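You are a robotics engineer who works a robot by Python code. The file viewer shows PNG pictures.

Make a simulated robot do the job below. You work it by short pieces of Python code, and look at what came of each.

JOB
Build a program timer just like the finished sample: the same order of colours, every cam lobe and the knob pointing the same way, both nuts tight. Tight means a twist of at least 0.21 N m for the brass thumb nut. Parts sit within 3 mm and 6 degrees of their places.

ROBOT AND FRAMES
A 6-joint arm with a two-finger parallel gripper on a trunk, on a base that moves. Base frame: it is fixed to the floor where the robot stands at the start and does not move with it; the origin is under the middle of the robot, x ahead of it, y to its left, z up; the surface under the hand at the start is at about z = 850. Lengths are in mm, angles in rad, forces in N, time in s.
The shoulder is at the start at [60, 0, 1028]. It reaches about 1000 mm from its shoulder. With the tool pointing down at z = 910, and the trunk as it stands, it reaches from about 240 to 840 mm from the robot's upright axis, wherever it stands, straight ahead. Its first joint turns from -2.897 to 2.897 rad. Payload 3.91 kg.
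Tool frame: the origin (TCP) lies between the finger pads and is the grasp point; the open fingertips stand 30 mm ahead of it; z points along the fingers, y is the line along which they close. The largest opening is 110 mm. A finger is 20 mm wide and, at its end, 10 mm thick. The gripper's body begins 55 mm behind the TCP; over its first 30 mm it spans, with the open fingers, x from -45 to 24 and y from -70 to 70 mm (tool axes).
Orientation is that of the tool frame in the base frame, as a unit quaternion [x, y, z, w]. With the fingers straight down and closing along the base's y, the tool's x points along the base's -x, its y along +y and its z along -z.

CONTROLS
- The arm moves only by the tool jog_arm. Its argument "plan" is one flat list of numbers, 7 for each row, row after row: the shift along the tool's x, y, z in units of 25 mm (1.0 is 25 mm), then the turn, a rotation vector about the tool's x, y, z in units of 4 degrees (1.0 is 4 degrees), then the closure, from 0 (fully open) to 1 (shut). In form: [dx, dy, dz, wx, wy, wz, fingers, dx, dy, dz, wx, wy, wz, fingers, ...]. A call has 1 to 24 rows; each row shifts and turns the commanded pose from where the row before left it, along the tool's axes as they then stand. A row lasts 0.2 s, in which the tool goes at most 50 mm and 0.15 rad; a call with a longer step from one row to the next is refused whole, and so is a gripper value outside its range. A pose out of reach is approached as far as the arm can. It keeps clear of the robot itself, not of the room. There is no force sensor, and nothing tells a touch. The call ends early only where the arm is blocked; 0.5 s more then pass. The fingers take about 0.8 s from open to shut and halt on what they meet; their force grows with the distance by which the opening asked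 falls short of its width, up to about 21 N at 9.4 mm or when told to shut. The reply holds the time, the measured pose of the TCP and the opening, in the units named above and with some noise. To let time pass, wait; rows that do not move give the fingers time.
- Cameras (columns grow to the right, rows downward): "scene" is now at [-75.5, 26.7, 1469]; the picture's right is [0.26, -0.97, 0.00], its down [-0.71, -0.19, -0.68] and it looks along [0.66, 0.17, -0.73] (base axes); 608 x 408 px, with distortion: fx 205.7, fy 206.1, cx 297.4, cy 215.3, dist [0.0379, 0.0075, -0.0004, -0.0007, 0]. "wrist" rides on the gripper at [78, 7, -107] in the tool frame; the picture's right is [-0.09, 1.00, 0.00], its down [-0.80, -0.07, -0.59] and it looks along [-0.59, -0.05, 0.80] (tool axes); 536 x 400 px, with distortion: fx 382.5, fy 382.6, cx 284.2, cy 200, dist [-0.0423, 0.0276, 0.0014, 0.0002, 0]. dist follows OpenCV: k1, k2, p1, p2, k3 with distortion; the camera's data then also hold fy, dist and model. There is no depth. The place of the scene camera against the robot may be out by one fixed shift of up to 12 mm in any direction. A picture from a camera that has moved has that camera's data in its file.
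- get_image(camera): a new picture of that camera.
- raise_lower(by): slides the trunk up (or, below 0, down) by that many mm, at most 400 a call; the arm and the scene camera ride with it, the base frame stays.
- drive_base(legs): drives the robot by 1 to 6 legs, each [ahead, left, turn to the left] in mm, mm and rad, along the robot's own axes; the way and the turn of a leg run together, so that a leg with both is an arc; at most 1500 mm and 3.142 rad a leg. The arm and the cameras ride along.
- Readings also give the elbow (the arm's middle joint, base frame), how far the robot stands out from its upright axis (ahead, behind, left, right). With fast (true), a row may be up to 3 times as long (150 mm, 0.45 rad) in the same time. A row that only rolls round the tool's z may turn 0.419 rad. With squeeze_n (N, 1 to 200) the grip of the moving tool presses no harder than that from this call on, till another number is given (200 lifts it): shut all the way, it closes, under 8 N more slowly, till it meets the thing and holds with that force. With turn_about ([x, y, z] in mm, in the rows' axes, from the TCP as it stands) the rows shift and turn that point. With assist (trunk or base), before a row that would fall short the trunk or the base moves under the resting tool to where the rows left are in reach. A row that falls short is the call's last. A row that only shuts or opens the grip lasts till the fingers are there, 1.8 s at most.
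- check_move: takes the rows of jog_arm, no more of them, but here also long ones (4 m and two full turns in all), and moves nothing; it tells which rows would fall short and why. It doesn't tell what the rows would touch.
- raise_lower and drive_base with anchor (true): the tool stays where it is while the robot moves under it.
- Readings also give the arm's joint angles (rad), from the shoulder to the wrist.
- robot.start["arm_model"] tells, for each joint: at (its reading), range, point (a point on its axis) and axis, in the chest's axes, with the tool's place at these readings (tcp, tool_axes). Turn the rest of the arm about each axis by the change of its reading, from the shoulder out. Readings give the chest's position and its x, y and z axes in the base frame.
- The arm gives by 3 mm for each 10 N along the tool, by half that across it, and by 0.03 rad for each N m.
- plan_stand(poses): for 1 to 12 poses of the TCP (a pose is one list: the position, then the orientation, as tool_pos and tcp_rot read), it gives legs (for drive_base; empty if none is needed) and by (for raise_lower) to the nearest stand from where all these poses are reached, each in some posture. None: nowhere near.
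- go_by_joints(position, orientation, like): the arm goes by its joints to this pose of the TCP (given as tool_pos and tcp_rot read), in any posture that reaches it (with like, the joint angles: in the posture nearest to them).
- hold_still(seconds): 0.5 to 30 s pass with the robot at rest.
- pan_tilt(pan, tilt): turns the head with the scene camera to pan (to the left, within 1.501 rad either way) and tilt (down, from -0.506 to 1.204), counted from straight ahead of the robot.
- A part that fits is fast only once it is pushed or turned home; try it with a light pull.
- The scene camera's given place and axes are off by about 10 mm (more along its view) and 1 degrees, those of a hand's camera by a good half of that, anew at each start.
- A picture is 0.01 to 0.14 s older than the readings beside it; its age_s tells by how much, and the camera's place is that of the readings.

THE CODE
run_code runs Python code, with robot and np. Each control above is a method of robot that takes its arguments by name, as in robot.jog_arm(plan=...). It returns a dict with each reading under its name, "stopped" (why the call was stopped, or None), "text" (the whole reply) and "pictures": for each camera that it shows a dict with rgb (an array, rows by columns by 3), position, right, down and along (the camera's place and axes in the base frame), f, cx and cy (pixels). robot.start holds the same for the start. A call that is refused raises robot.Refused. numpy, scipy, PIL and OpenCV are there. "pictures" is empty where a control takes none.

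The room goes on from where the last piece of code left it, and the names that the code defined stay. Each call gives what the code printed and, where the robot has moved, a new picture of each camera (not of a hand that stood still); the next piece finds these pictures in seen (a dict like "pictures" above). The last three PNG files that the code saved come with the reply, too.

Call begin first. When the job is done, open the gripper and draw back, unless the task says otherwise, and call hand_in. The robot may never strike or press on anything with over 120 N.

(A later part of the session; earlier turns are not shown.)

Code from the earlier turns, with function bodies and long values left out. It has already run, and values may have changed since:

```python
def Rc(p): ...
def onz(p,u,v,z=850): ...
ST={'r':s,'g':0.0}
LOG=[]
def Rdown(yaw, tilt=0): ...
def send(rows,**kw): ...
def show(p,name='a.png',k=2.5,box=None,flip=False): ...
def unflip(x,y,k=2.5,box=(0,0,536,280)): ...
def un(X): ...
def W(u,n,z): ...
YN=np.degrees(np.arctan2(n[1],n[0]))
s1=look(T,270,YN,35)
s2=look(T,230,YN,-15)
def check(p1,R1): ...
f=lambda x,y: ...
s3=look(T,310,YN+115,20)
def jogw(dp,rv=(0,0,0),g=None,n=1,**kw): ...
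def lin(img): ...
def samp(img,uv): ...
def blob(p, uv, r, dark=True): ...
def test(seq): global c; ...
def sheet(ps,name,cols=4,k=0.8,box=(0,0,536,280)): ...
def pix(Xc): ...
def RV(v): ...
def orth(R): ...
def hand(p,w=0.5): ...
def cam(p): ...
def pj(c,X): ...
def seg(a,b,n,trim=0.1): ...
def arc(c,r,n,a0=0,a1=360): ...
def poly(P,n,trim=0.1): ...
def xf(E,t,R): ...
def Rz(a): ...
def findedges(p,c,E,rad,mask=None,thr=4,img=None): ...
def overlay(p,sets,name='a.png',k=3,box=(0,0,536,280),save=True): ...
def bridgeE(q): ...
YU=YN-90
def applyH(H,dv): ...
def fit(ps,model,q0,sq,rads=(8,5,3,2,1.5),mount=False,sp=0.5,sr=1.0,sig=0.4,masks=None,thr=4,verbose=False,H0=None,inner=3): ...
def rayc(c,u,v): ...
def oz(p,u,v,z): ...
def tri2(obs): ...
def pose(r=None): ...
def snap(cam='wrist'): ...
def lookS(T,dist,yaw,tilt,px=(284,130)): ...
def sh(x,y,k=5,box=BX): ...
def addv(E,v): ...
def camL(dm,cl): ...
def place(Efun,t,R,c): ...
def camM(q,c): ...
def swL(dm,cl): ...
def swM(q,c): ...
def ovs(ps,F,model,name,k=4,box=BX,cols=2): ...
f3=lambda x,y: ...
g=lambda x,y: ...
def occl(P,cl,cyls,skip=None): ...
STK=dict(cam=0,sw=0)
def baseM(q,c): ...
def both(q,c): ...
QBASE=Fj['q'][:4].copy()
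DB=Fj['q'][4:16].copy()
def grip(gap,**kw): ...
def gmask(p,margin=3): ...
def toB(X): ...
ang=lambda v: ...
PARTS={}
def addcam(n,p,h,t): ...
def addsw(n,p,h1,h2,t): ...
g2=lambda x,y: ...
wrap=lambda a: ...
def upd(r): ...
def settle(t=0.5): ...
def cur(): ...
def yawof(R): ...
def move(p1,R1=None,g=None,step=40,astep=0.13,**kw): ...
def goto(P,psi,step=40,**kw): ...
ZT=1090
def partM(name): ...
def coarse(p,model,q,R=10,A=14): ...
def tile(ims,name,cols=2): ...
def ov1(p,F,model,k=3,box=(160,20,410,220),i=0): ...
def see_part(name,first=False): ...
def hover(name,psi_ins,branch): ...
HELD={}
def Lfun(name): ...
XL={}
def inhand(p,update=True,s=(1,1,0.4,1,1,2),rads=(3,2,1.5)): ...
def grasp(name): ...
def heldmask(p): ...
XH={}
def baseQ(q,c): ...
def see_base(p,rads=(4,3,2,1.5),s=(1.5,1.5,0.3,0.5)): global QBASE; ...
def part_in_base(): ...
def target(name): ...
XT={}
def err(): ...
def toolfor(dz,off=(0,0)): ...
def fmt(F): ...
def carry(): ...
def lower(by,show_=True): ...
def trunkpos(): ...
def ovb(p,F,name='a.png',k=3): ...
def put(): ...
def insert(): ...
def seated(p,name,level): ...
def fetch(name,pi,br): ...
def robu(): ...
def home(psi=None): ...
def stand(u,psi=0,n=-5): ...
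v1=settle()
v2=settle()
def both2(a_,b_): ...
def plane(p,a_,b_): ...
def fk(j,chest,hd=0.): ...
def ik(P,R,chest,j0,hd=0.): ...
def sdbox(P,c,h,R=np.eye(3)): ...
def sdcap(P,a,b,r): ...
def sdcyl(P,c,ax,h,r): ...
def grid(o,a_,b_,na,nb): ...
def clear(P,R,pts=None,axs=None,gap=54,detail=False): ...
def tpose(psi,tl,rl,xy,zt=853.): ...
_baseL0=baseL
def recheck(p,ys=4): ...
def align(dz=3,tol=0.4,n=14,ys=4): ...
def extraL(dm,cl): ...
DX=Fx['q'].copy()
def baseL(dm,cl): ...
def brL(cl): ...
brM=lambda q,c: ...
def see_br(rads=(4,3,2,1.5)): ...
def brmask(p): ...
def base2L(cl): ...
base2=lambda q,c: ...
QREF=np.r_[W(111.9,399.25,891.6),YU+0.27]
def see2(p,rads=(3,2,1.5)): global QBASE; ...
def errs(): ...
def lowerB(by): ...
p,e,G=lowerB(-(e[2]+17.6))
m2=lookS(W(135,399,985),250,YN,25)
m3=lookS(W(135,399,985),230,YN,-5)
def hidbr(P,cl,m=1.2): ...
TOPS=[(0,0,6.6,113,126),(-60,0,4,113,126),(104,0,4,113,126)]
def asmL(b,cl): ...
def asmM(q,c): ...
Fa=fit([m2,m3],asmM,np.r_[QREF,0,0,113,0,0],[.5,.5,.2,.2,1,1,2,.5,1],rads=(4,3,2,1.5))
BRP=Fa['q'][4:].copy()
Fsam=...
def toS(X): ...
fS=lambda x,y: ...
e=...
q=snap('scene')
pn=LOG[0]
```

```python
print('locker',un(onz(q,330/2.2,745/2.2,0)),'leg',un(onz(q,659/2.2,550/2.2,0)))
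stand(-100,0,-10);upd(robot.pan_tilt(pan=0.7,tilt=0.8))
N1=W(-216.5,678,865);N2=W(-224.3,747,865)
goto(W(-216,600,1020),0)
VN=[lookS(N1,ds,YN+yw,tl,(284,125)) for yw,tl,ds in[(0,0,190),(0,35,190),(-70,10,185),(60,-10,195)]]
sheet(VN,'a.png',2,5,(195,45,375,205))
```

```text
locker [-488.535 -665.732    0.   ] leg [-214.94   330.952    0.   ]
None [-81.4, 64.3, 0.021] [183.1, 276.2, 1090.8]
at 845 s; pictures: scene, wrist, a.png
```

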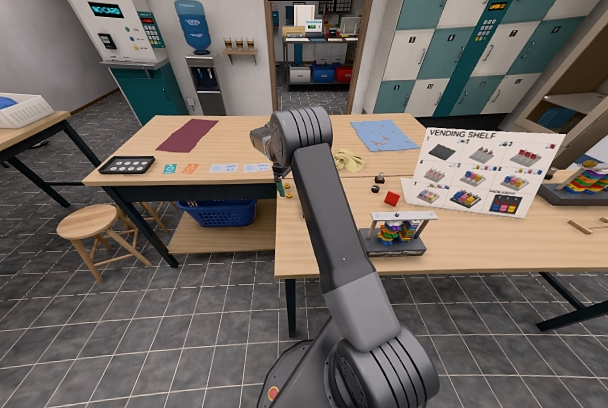

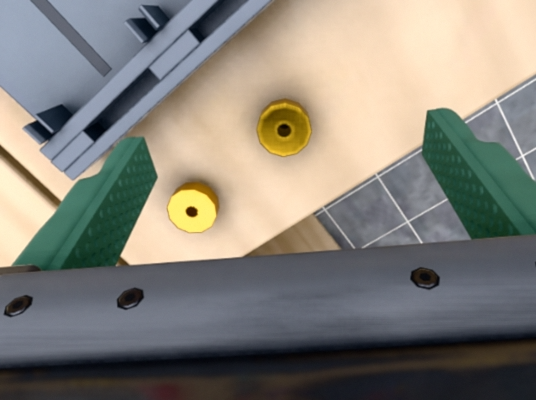

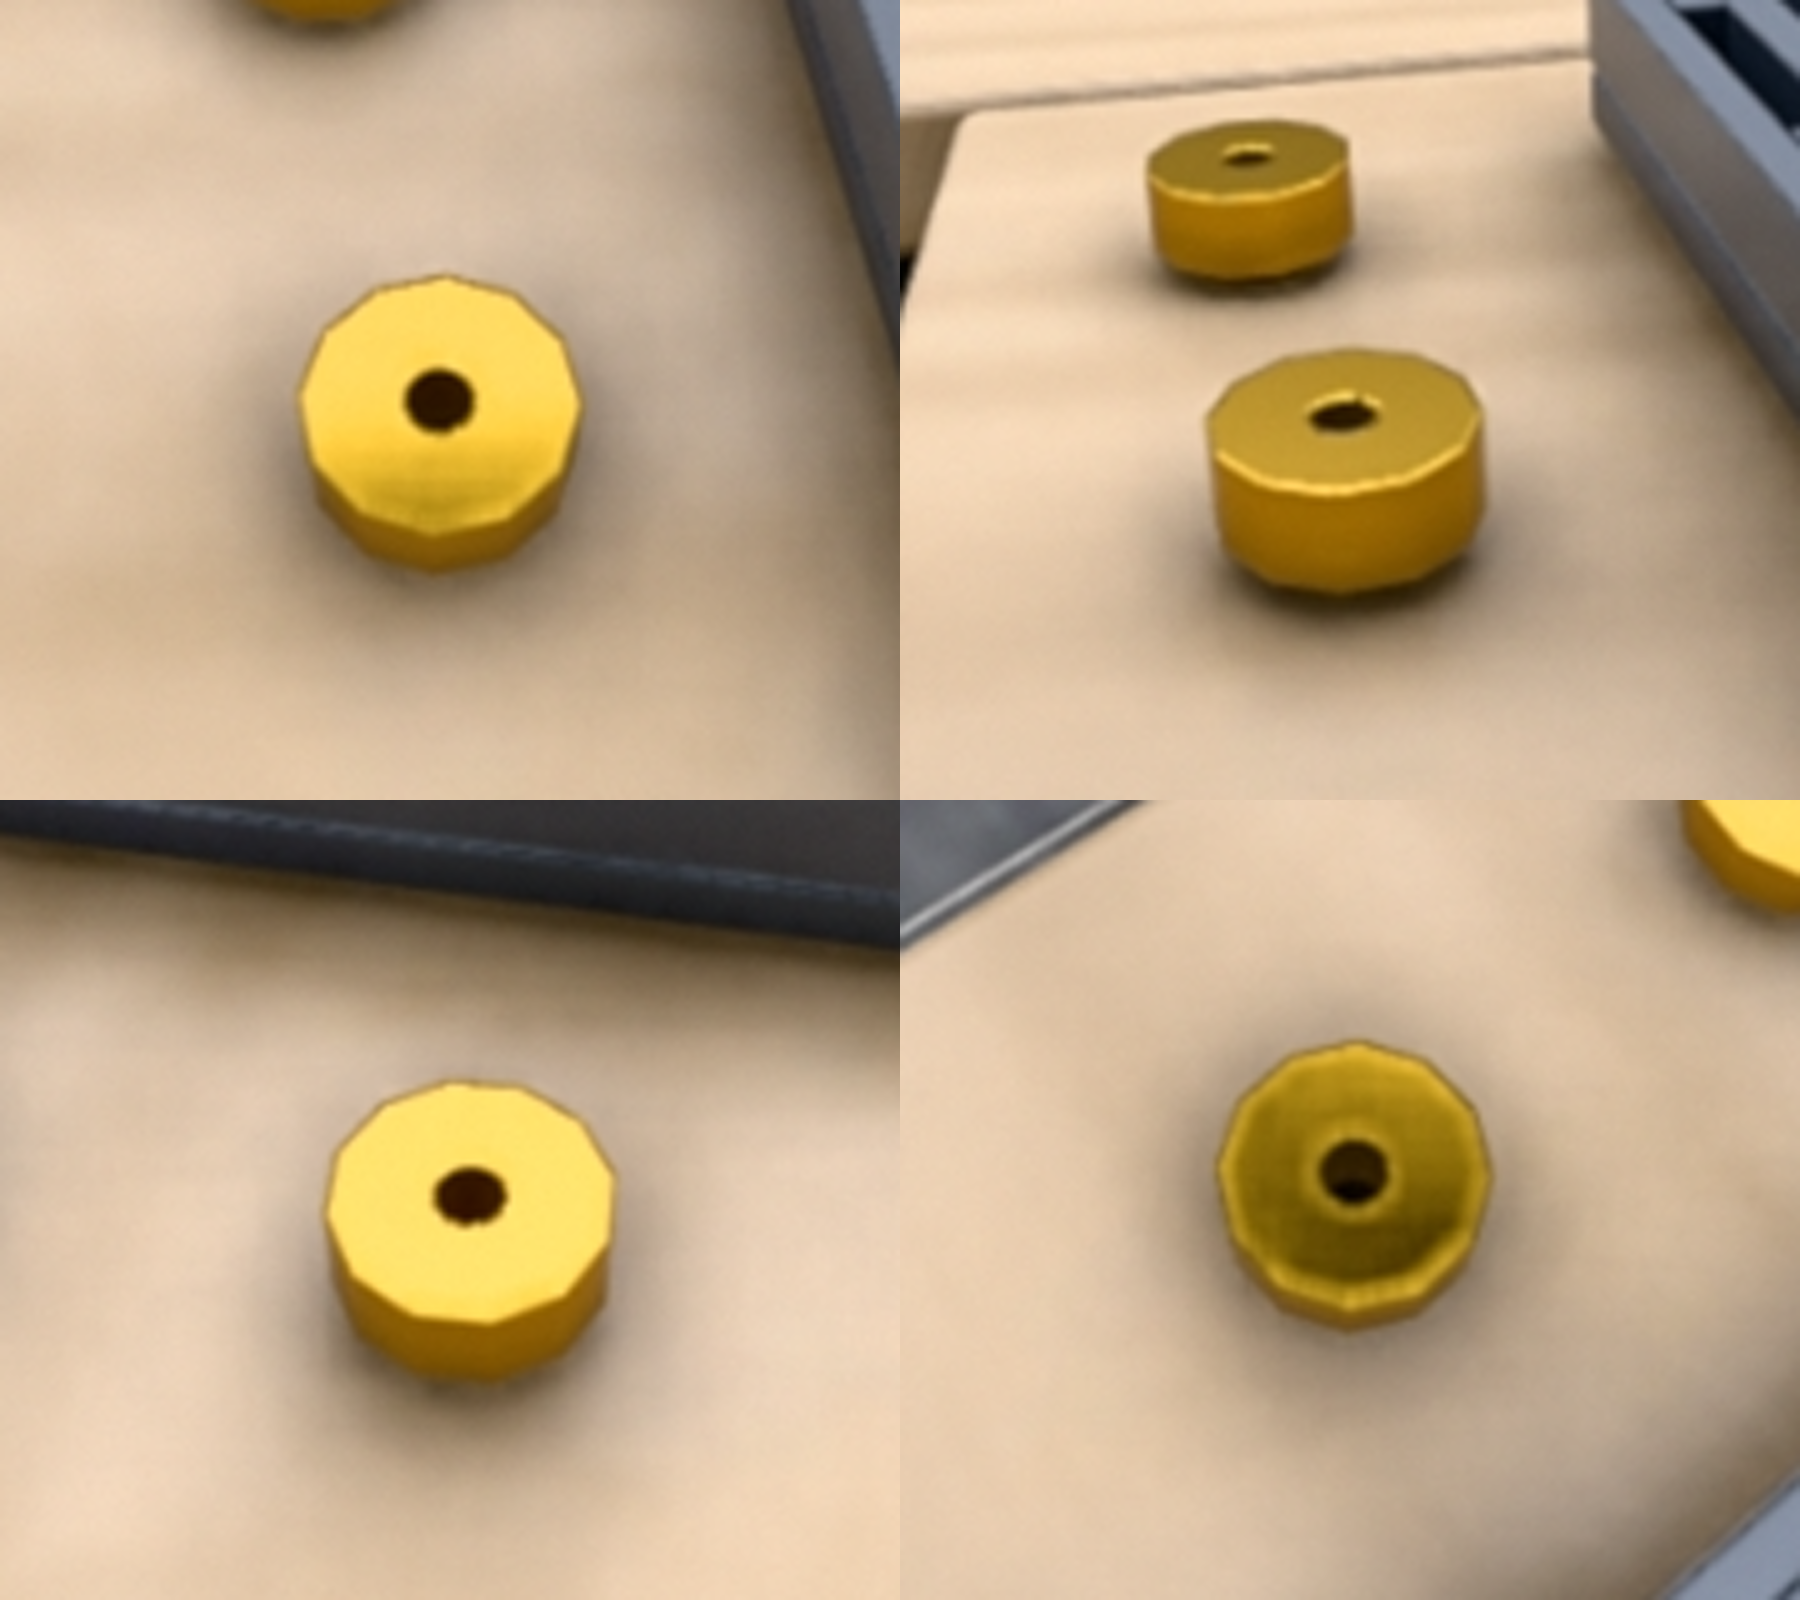

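```python
def nutL(dm,cl):
    ap,hr,hh,apb=dm;out=[];hw=ap*np.tan(np.radians(15))
    for k in range(12):
        R=Rz(30*k);nn=R[:,0];v=cl-nn*ap;s_=v@nn/np.linalg.norm(v)
        out.append(addv(xf(seg([ap,-hw,0],[ap,hw,0],5,0.15),np.zeros(3),R),s_<0.02))
        out.append(addv(xf(seg([apb,-hw,0],[apb,hw,0],5,0.15),np.zeros(3),R),s_>0.25))
        out.append(addv(xf(seg([ap,-hw,-hh],[ap,hw,-hh],5,0.15),np.zeros(3),R),s_>0.2))
    return np.vstack(out+[addv(arc([0,0,0],hr,20),1)])
nutM0=lambda q,c:place(lambda cl:nutL(q[4:],cl),q[:3],Rz(q[3]),c)
Xn,e=tri2([(VN[i],*sh(*xy)) for i,xy in enumerate([(439,401),(1345,411),(470,1196),(1354,1172)])]);print(un(Xn),e)
y0=ang(oz(VN[0],*sh(444,276),Xn[2])-Xn)+15
Fn=fit(VN,nutM0,np.r_[Xn,y0,13.6,3.3,12,13.2],[1,1,1,5,1,.5,1,1],rads=(3,2,1.5));print(Fn['q'],Fn['sd'],fmt(Fn));ovs(VN,Fn,nutM0,'a.png')
DN=Fn['q'][4:].copy();print(wrap(Fn['q'][3]-YU)%30)
```

```text
[-217.375  678.714  864.324] [0.5  0.03 0.11 0.42]
[339.252 626.857 863.859  51.197  13.351   3.339  11.038  13.48 ] [0.307 0.273 0.464 0.765 0.054 0.042 0.133 0.072] med 0.27 322/345
7.368958541279824
at 845 s; pictures: a.png
```

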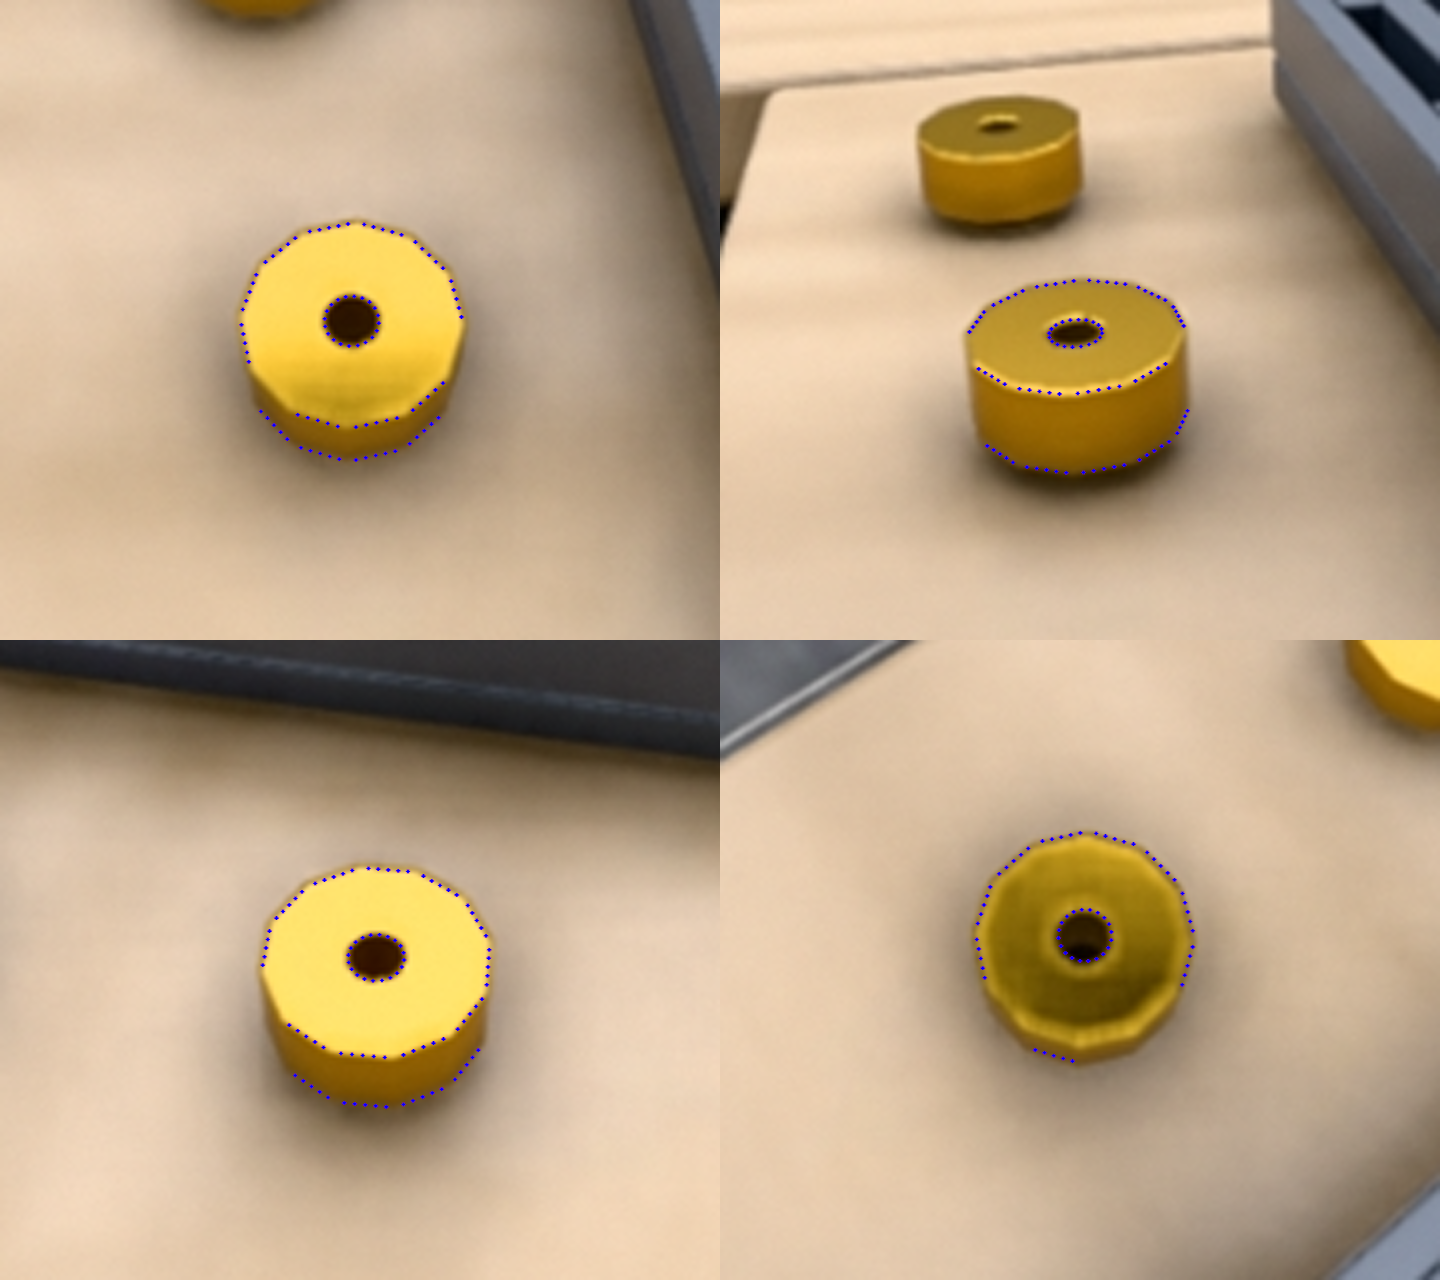

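```python
DN=np.array([13.4,3.34,11.3,13.45])
for k_ in('nut1','nut2'):
    XL[k_]=lambda cl:nutL(DN,cl);XH[k_]=[np.vstack([arc([0,0,z],14.3,24)[:,:3] for z in(0,-12)]+[arc([0,0,-15],9,12)[:,:3]])]
nutM=lambda q,c:place(lambda cl:nutL(DN,cl),q[:3],Rz(q[3]),c)
def baseQ(q,c): return place(lambda cl:asmL(BRP,cl),q[:3],Rz(q[3]),c)
def see_gen(name,M,z,first=False,sy=5,A=14):
    p=settle();q=PARTS[name].copy();q[2]=z
    if first: q=coarse(p,M,q,R=6,A=A)
    F=fit([p],M,q,[3,3,0.4,sy],rads=(3,2,1.5),sp=0.4,sr=0.8);PARTS[name]=F['q'].copy();ST['H']=F['H'][0]
    rel=F['H'][0][1].T@(F['q'][:3]-F['H'][0][0]);print(name,'at',un(F['q'][:3]).round(1),'dir',round(wrap(F['q'][3]-YU),1),'rel',rel.round(2),fmt(F));return p,F,rel
def picknut(name,near):
    def psi(): return near+((PARTS[name][3]-YU-near+15)%30-15)
    ST['g']=1-42/110
    goto(np.r_[PARTS[name][:2],990],psi());goto(np.r_[PARTS[name][:2],930],psi());p,F,rel=see_gen(name,nutM,864.5,True);ims=[ov1(p,F,nutM)]
    goto(np.r_[PARTS[name][:2],902],psi());p,F,rel=see_gen(name,nutM,864.5)
    ST['g']=1-36/110
    for it in range(12):
        if it==0: goto(PARTS[name][:3]+[0,0,20],psi(),step=10)
        else: jogw(ST['H'][1]@((rel-[0,0,20])*[.7,.7,.5]),(0,0,wrap(psi()-yawof(ST['H'][1]))*0.7))
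        p,F,rel=see_gen(name,nutM,864.5)
        if abs(rel[0])<0.35 and abs(rel[1])<0.7 and abs(rel[2]-20)<0.9: break
    ims.append(ov1(p,F,nutM))
    H=F['H'][0];HELD.clear();HELD.update(name=name,t=rel*[1,0,1],R=H[1].T@Rz(PARTS[name][3]),h=15)
    grip(10);p=settle();G=inhand(p,s=(1,1,0.25,.3,.3,5));print('closed',p['gap'],HELD['t'],G['d'],fmt(G));ims.append(ov1(p,G,G['M']))
    move(cur()[0]+[0,0,50],step=15);p=settle();G=inhand(p,s=(.5,.5,0.3,.5,.5,2));print('lifted',p['gap'],HELD['t'],G['d'],fmt(G));ims.append(ov1(p,G,G['M']))
    return ims
PARTS['nut1']=Fn['q'][:4].copy();ST['psi']=60
move(W(-216,678,990),Rdown(YN+60))
tile(picknut('nut1',90),'a.png')
```

```text
nut1 at [-217.8  678.9  863.8] dir 97.1 rel [ 1.52  0.87 65.44] med 0.23 81/85
nut1 at [-218.   677.3  863.8] dir 97.2 rel [-0.08 -0.96 38.93] med 0.20 85/85
nut1 at [-218.2  677.   863.7] dir 97.3 rel [-0.97  0.49 19.14] med 0.23 90/90
nut1 at [-218.5  677.7  863.8] dir 97.5 rel [-0.96  0.64 20.48] med 0.22 90/90
nut1 at [-218.4  678.4  863.9] dir 97.5 rel [-0.07 -0.57 20.4 ] med 0.24 90/90
closed 26.9 [ 0.032  0.068 20.477] [ 0.102  0.068  0.079  0.211 -0.072 -0.033] med 0.19 73/74
lifted 26.9 [ 0.098  0.132 20.326] [ 0.066  0.064 -0.151  0.183 -0.181  0.16 ] med 0.24 65/70
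at 856 s; pictures: scene, wrist, a.png
```

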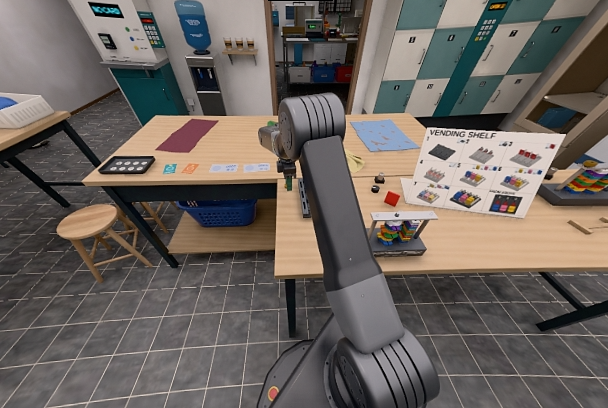

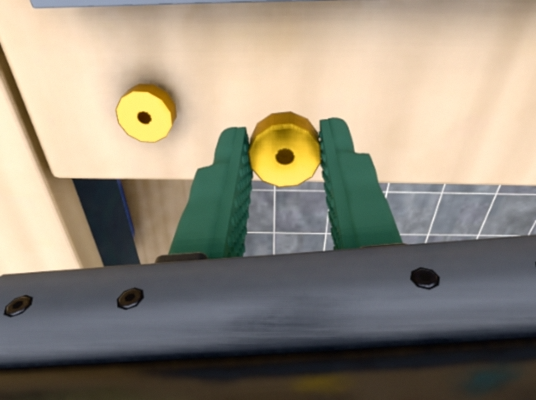

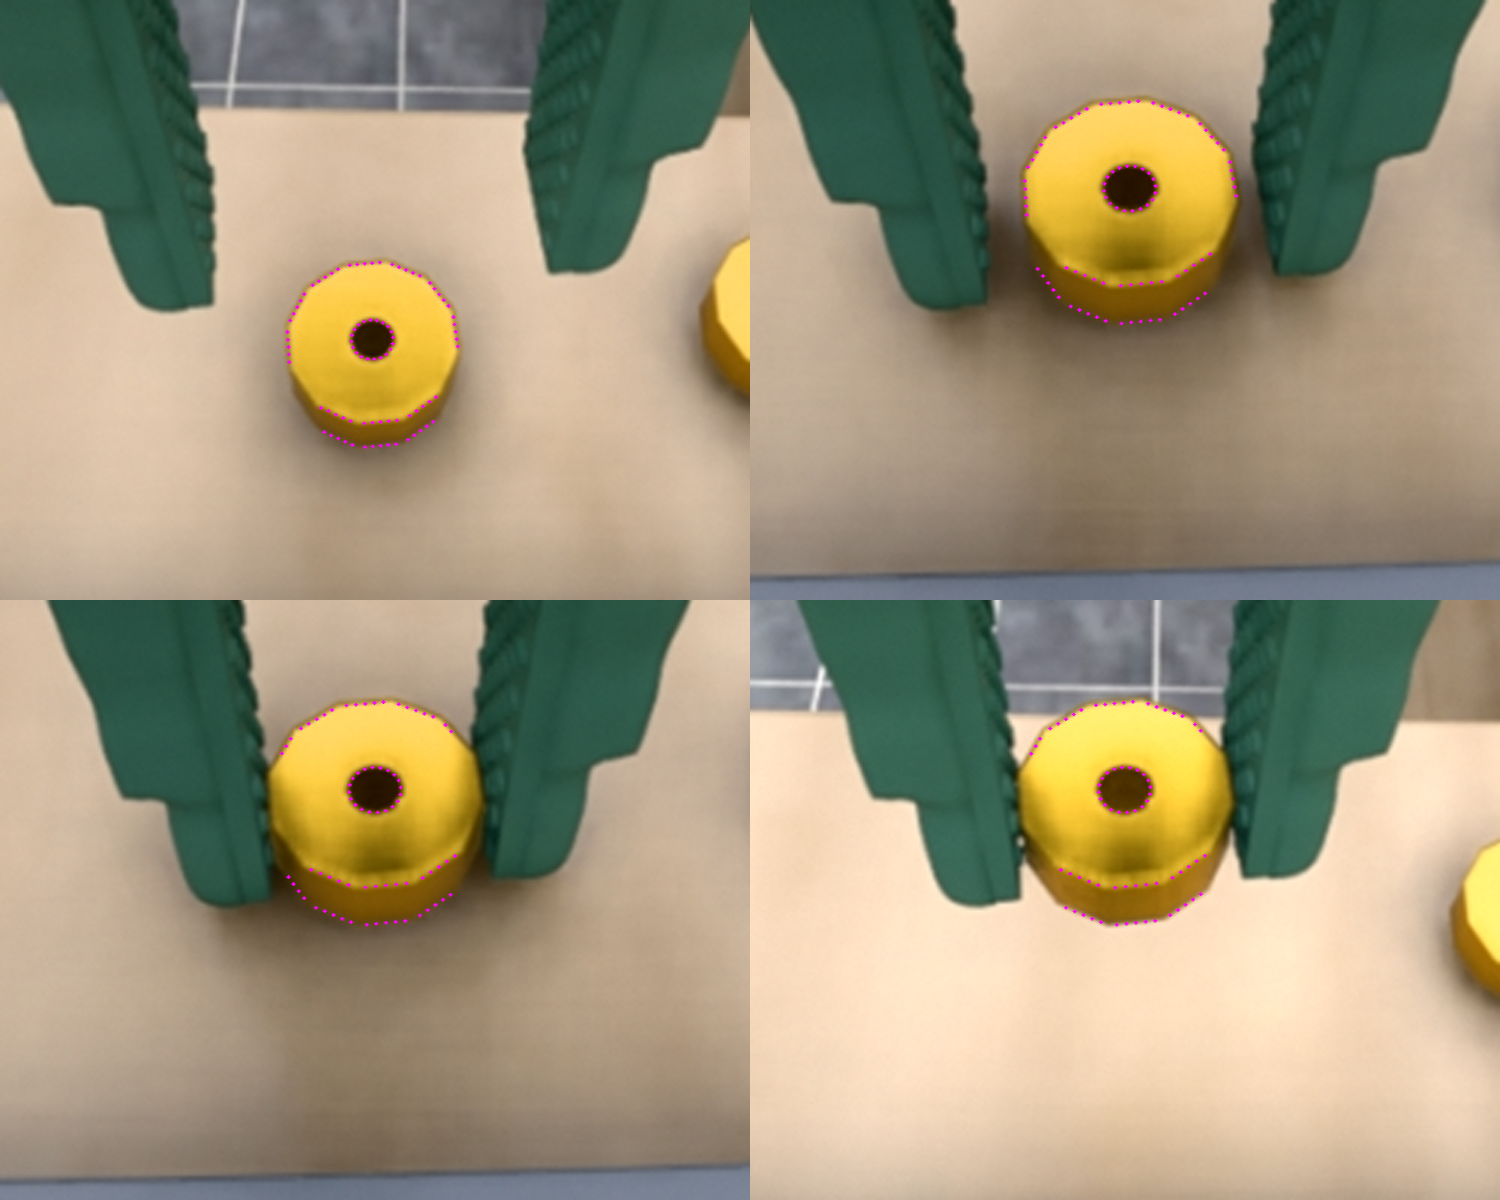

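```python
RS=Rz(Fsam['q'][3])
for x,vs in((-60,[s1,s2,s3]),(104,[s1,v2])):
    best=None
    for y in(0,7.5,15,22.5):
        Fq=fit(vs,nutM,np.r_[Fsam['q'][:3]+RS@[x,0,128.5],y],[1,1,2,8],rads=(3,2,1.5),sp=1e-3,sr=1e-3,H0=[v['H'] for v in vs])
        if best is None or Fq['inl']>best['inl']: best=Fq
    print('sample nut',toS(best['q'][:3]),fmt(best))
HELD['h']=13.9
def nutpose(x,dz,psi):
    R=Rdown(YN+psi);return QBASE[:3]+Rz(QBASE[3])@[x,0,124.8+dz]-R@(HELD['t']+HELD['R']@[0,0,-HELD['h']])
QBASE=QREF.copy();XT['nut1']=(np.array([-60,0,124.8]),0);XT['nut2']=(np.array([104,0,124.8]),0)
goto(W(-150,560,1075),110);P=nutpose(-60,15,140);goto(np.r_[P[:2],1085],140);goto(P,140,step=12)
p=settle();G=recheck(p);F=see_base(p,rads=(7,5,3,2,1.5));print(fmt(F),F['sd'],err(),p['J'],ST['r'].get("joints allow a turn about the tool's z of"));ovb(p,F,k=2.5)
```

```text
sample nut [-59.814   0.224 129.385] med 0.25 243/256
sample nut [104.126   0.066 129.342] med 0.24 186/195
tight [ 0.07 -0.02  0.01  0.07 -0.14 -0.19] med 0.24 61/70 loose [ 0.16  0.02 -0.21  0.1  -1.5  -0.65] med 0.16 59/70
med 0.16 47/52 [0.42  0.407 0.272 0.126] [ -0.417  -0.362  14.909 139.608   0.326  -0.031] [-0.62, 0.269, 0.0, 1.693, -0.003, 1.18, -2.569] None
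at 861 s; pictures: scene, wrist, a.png
```

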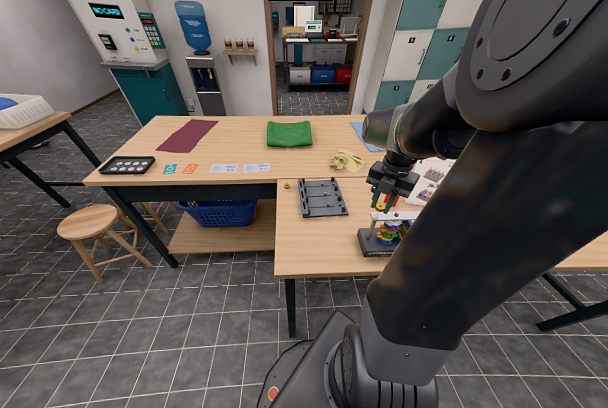

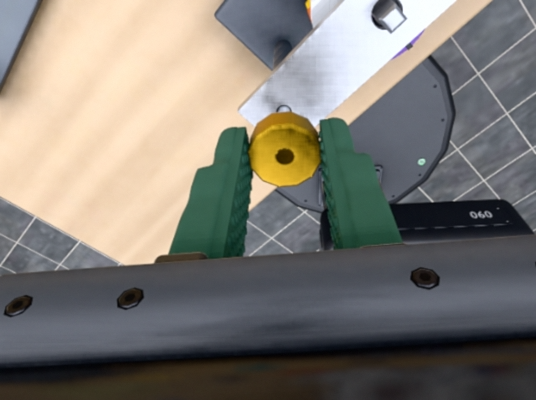

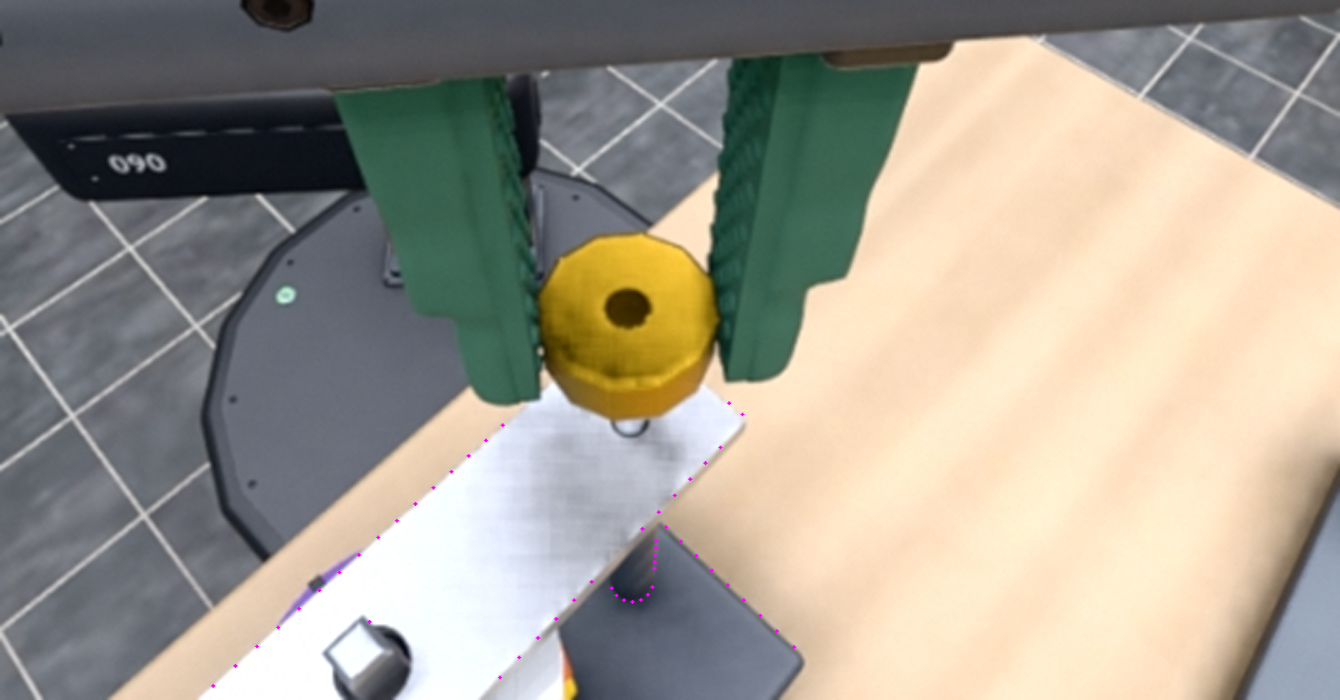

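```python
HELD['h']=15
def alignN(x,psi,dz=3,tol=0.3,n=20):
    goto(nutpose(x,dz,psi),psi,step=8)
    for it in range(n):
        p=settle();F=see_base(p);e=err();print(it,fmt(F),'err',e[[0,1,2,4,5]].round(2))
        if max(abs(e[:2]))<tol and abs(e[2]-dz)<1.2: break
        jogw(Rz(QBASE[3])@(-(e[:3]-[0,0,dz])*[.7,.7,.5]))
    return p,F,e
p,F,e=alignN(-60,160)
def lowerN(by):
    r=upd(robot.raise_lower(by=float(by)));p=settle();F=see_base(p);G=inhand(p,update=False,s=(1,1,.6,1,1,3));e=err()
    print('trunk',by,r['stopped'],fmt(F),'err',e[[0,1,2,4,5]].round(2),'slip',G['d'].round(2),fmt(G),'hand z',hand(p)[0][2].round(2),p['J']);return p,e,G
print(hand(p)[0][2],p['J'])
for by in(-3,-2,-2): p,e,G=lowerN(by)
show(p,'a.png',4,(150,0,420,220),flip=True)
```

```text
0 med 0.13 68/75 err [0.32 1.17 3.28 0.57 0.35]
1 med 0.11 68/74 err [ 0.13 -0.29  2.27  0.63  0.34]
1054.2194931812319 [-0.614, 0.286, 0.0, 1.707, 0.002, 1.154, -2.92]
trunk -3 None med 0.11 66/73 err [ 0.53  0.15 -0.07  0.59  0.3 ] slip [ 0.15 -0.01 -0.37  0.94 -0.73  0.23] med 0.21 65/70 hand z 1051.94 [-0.613, 0.286, 0.0, 1.705, 0.002, 1.154, -2.92]
trunk -2 None med 0.20 67/73 err [ 0.34 -0.15 -1.56  0.59  0.38] slip [ 0.56  0.01 -1.07 -0.24 -0.63 -0.48] med 0.25 69/70 hand z 1050.96 [-0.613, 0.288, 0.0, 1.709, 0.002, 1.148, -2.92]
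trunk -2 None med 0.14 66/75 err [ 0.35 -0.43 -2.69  0.79  0.44] slip [ 0.19 -0.06 -0.43  0.96 -1.01  0.26] med 0.21 65/70 hand z 1049.26 [-0.611, 0.288, 0.0, 1.703, 0.005, 1.157, -2.923]
at 866 s; pictures: scene, wrist, a.png
```

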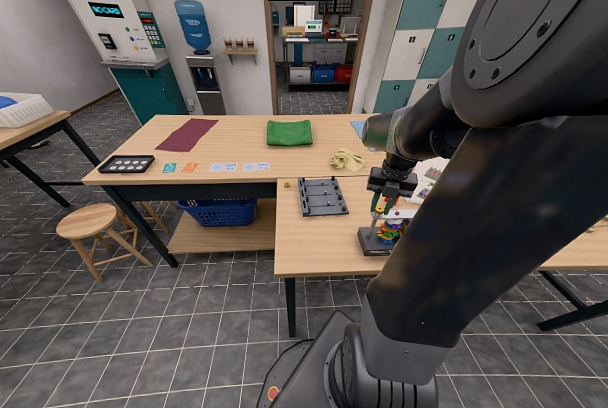

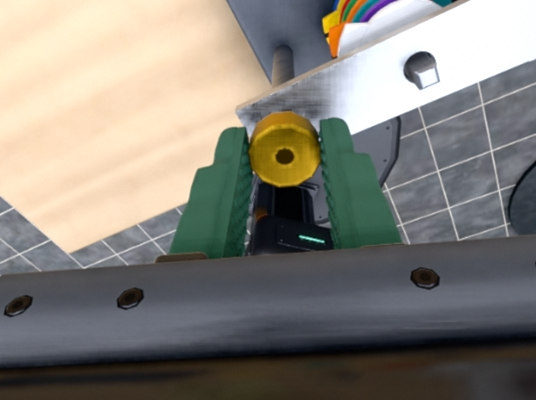

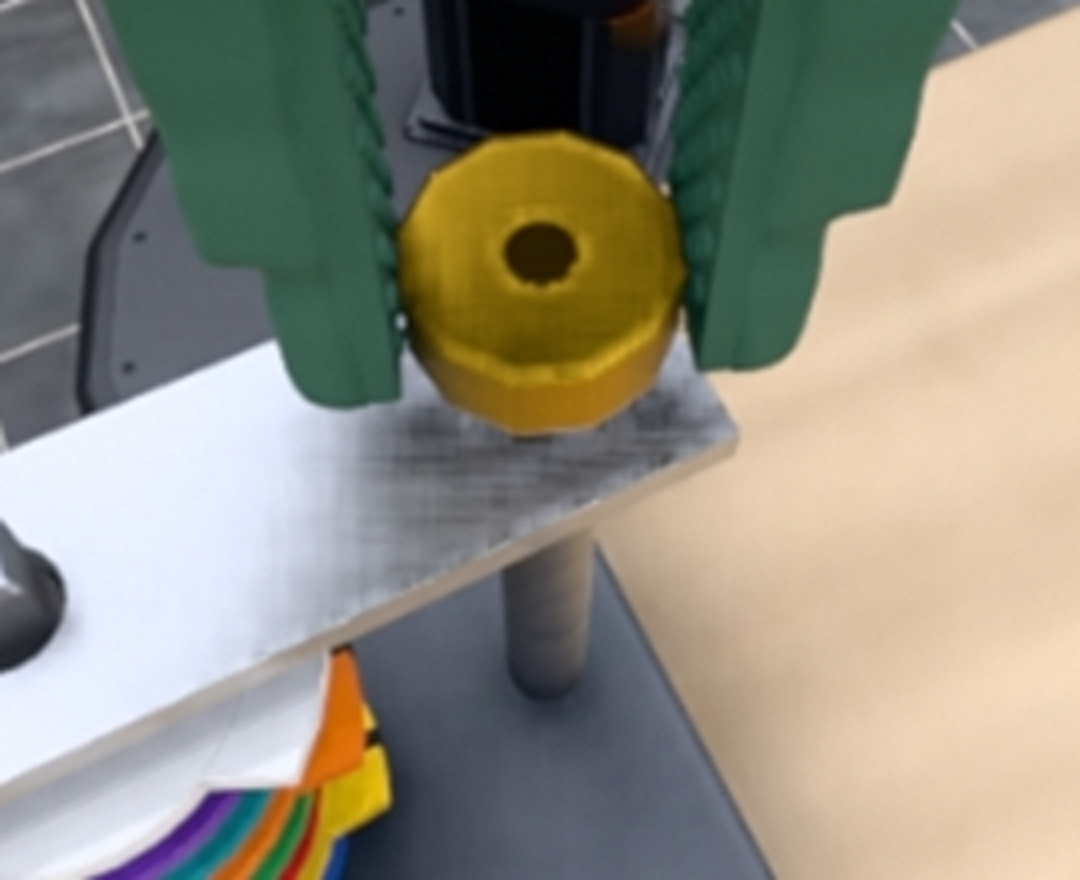

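```python
def roll(deg,dz=0,per=15):
    n=int(np.ceil(abs(deg)/per));r=send([[0,0,dz/n/25,0,0,deg/n/4,ST['g']]]*n);ST['psi']-=deg
    if r['stopped'] or 'out of reach' in r['text']: print(r['text']);raise RuntimeError('roll short')
    return r
def stateN(tag='',upd_=False):
    p=settle();F=see_base(p,s=(.6,.6,.3,.3));G=inhand(p,update=upd_,s=(1,1,.4,1,1,6),rads=(4,3,2,1.5));e=err();r=ST['r']
    print(tag,'psi %.1f'%ST['psi'],'meas %.2f'%yawof(ST['H'][1]),fmt(F),'err',e[[0,1,2]].round(2),'slip',G['d'].round(2),fmt(G),'z %.2f'%hand(p)[0][2],'chest',r['chest position'][2],'gap',p['gap'],p['J'],'baseyaw %.2f'%(QBASE[3]-YU));return p,e,G
ps=[stateN('start')[0]]
for i in range(3):
    roll(110);ps.append(stateN()[0])
sheet(ps,'a.png',2,3,(150,20,420,220))
```

```text
start psi 160.0 meas 159.57 med 0.15 66/75 err [ 0.29 -0.42 -2.74] slip [ 0.3  -0.02 -0.56  0.43 -0.64 -0.06] med 0.27 66/70 z 1049.16 chest 1020.3 gap 26.9 [-0.611, 0.288, 0.0, 1.703, 0.005, 1.157, -2.923] baseyaw 0.24
 psi 50.0 meas 49.68 med 0.11 56/60 err [-0.15  0.18 -3.82] slip [ 0.19 -0.02 -0.67  1.99  0.38 -0.  ] med 0.22 64/70 z 1047.65 chest 1020.3 gap 26.9 [-0.613, 0.284, 0.0, 1.709, 0.005, 1.147, -1.004] baseyaw 0.22
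 psi -60.0 meas -59.88 med 0.17 61/70 err [ 0.83  0.22 -4.69] slip [ 0.46  0.03 -0.51 -0.09 -1.16 -0.29] med 0.33 52/70 z 1047.46 chest 1020.5 gap 26.9 [-0.611, 0.288, 0.0, 1.707, 0.003, 1.15, 0.909] baseyaw 0.27
 psi -170.0 meas -170.08 med 0.22 70/79 err [ 0.53 -1.3  -5.46] slip [ 0.36  0.03 -0.53 -0.61 -0.09 -0.36] med 0.21 69/70 z 1046.50 chest 1020.5 gap 26.9 [-0.613, 0.286, 0.0, 1.71, 0.003, 1.148, 2.834] baseyaw 0.35
at 874 s; pictures: scene, wrist, a.png
```

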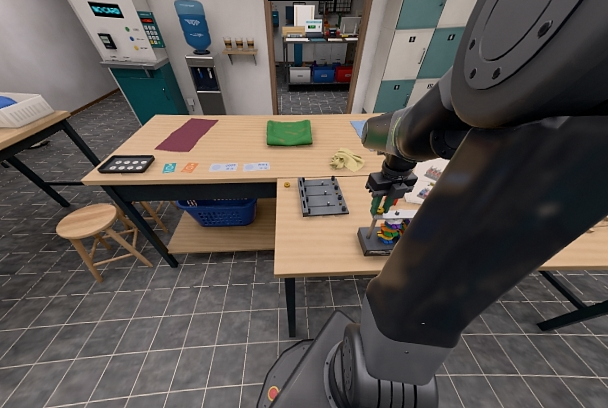

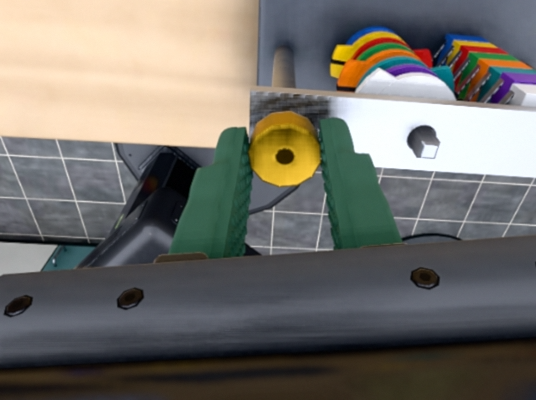

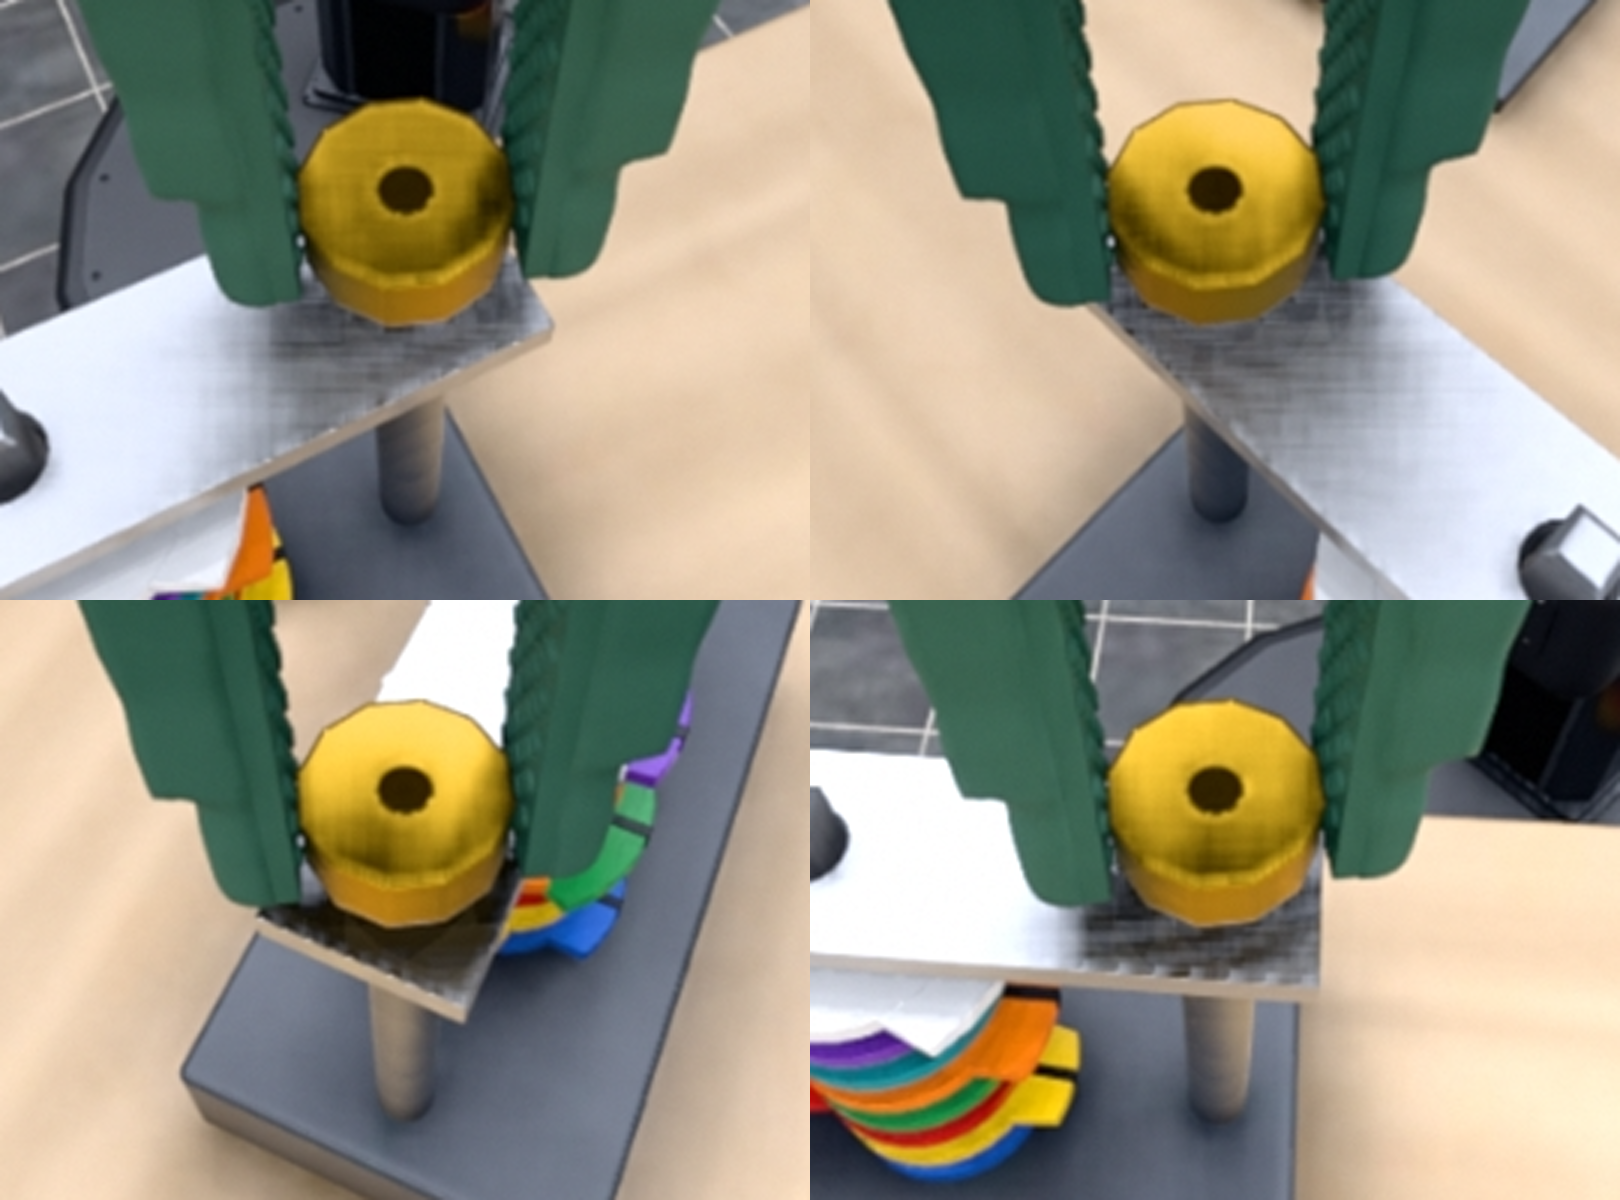

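```python
def nutnow(x,name,ztop):
    p=settle();F=see_base(p,s=(.6,.6,.3,.3));H=F['H'][0]
    q=np.r_[QBASE[:3]+Rz(QBASE[3])@[x,0,ztop],PARTS[name][3]]
    G=fit([p],nutM,q,[.25,.25,1.5,8],rads=(4,3,2,1.5),sp=1e-3,sr=1e-3,H0=[H]);PARTS[name]=G['q'].copy()
    rel=H[1].T@(G['q'][:3]-H[0]);da=(G['q'][3]-YU-yawof(H[1])+15)%30-15
    print('nut',toB(G['q'][:3]).round(2),'rel',rel.round(2),'flat off %.1f'%da,fmt(G),'base',fmt(F),p['J'][-1]);return p,G,rel,da
def release_back(x,name,back=330):
    hp,hR=ST['H'];top=hp+hR@HELD['t'];PARTS[name]=np.r_[top,ang((hR@HELD['R'])[:,0])];zt=toB(top)[2]
    grip(37);p,G,rel,da=nutnow(x,name,zt)
    roll(-back,per=22)
    for it in range(12):
        p,G,rel,da=nutnow(x,name,toB(PARTS[name][:3])[2])
        if abs(rel[0])<0.4 and abs(rel[1])<0.4 and abs(rel[2]-20.5)<1.2 and abs(da)<1.5: break
        jogw(ST['H'][1]@((rel-[0,0,20.5])*[.7,.7,.6]),(0,0,da*(abs(da)>1)));ST['psi']+=da*(abs(da)>1)
    H=ST['H'];HELD.update(t=rel.copy(),R=H[1].T@Rz(PARTS[name][3]))
    return p,G
p,G=release_back(-60,'nut1');tile([ov1(p,G,nutM,4)],'a.png',1)
```

```text
nut [-59.85  -0.07 132.34] rel [ 0.57 -0.84 23.48] flat off -0.6 med 0.22 89/90 base med 0.32 73/80 2.833
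nut [-60.2   -0.05 132.18] rel [ 0.7  -1.09 23.61] flat off -0.1 med 0.24 87/90 base med 0.19 65/74 -2.923
nut [-60.1    0.04 132.62] rel [-0.24 -0.56 21.55] flat off -0.0 med 0.19 88/90 base med 0.13 66/73 -2.923
nut [-60.2    0.09 132.76] rel [-0.17  0.81 20.75] flat off 0.1 med 0.23 83/85 base med 0.13 68/75 -2.92
nut [-60.12   0.05 132.62] rel [-0.19 -0.08 20.45] flat off 0.5 med 0.20 88/90 base med 0.13 67/74 -2.922
at 883 s; pictures: scene, wrist, a.png
```

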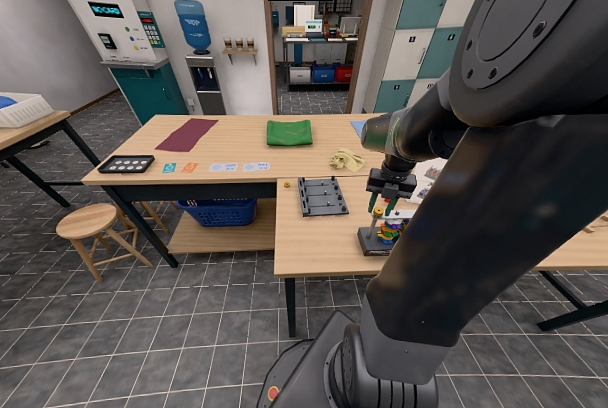

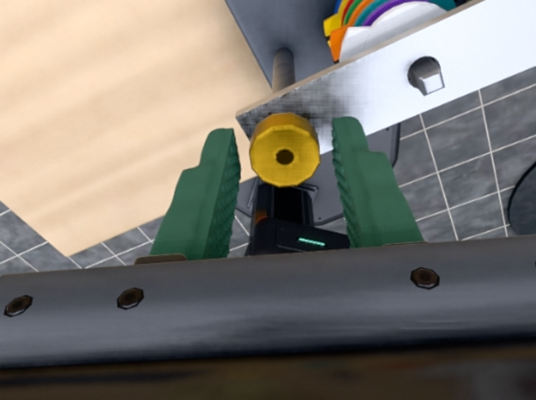

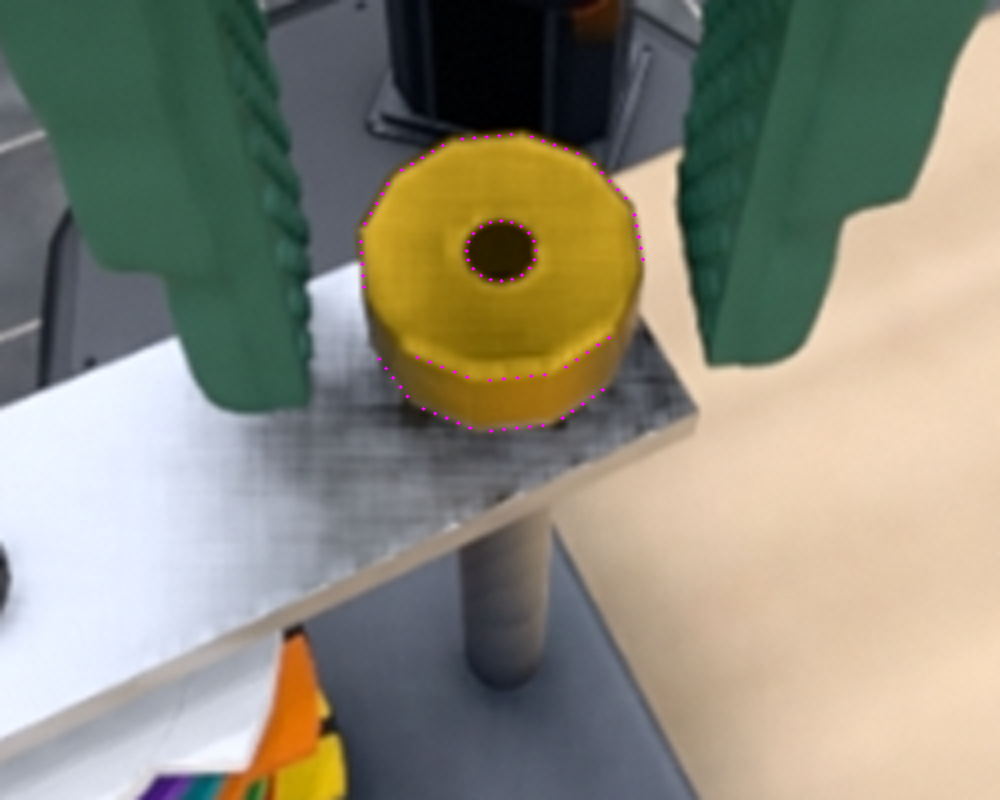

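```python
for q_ in LOG[-7:]: print(hand(q_)[0][2].round(2),q_['gap'],q_['J'])
grip(10);p,e,G=stateN('closed',True);ps=[p]
for i in range(3):
    roll(55,dz=0.4);p,e,G=stateN();ps.append(p);print('   top',(e[2]+124.8+15+-G['d'][2]).round(2))
    if abs(G['d'][5])>3: break
sheet(ps,'a.png',2,3,(150,20,420,220))
```

```text
1047.46 26.9 [-0.611, 0.288, 0.0, 1.707, 0.003, 1.15, 0.909]
1046.5 26.9 [-0.613, 0.286, 0.0, 1.71, 0.003, 1.148, 2.834]
1047.87 37.2 [-0.611, 0.288, 0.0, 1.709, 0.003, 1.15, 2.833]
1046.47 37.2 [-0.613, 0.286, 0.0, 1.709, 0.002, 1.154, -2.923]
1045.76 37.2 [-0.613, 0.291, 0.0, 1.709, 0.002, 1.147, -2.923]
1045.24 37.2 [-0.616, 0.291, 0.0, 1.71, 0.002, 1.145, -2.92]
1044.61 37.2 [-0.614, 0.293, 0.0, 1.71, 0.002, 1.143, -2.922]
closed psi 160.0 meas 159.78 med 0.12 64/73 err [-0.11  0.05 -7.41] slip [ 0.56  0.19  0.48 -0.   -0.71 -1.89] med 0.19 66/69 z 1045.22 chest 1020.5 gap 26.1 [-0.614, 0.288, 0.0, 1.714, 0.002, 1.138, -2.922] baseyaw 0.38
 psi 105.0 meas 104.91 med 0.09 35/36 err [ 0.07  0.18 -6.79] slip [-0.11  0.12 -0.24  1.16 -0.34  0.32] med 0.19 64/69 z 1045.36 chest 1020.5 gap 26.1 [-0.616, 0.29, 0.0, 1.714, 0.0, 1.138, -1.962] baseyaw 0.34
   top 133.24
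 psi 50.0 meas 49.63 med 0.12 58/59 err [-0.03 -0.05 -7.24] slip [-0.11  0.06 -0.04  1.86 -0.51  0.12] med 0.15 68/70 z 1044.60 chest 1020.5 gap 26.0 [-0.614, 0.29, 0.0, 1.714, 0.003, 1.138, -1.0] baseyaw 0.28
   top 132.6
 psi -5.0 meas -4.98 med 0.14 73/87 err [ 0.51 -0.04 -7.79] slip [ 0.06  0.07 -0.19  1.49 -0.96  0.05] med 0.19 65/70 z 1044.76 chest 1021.5 gap 26.0 [-0.613, 0.291, 0.0, 1.712, 0.003, 1.138, -0.049] baseyaw 0.20
   top 132.2
at 889 s; pictures: scene, wrist, a.png
```

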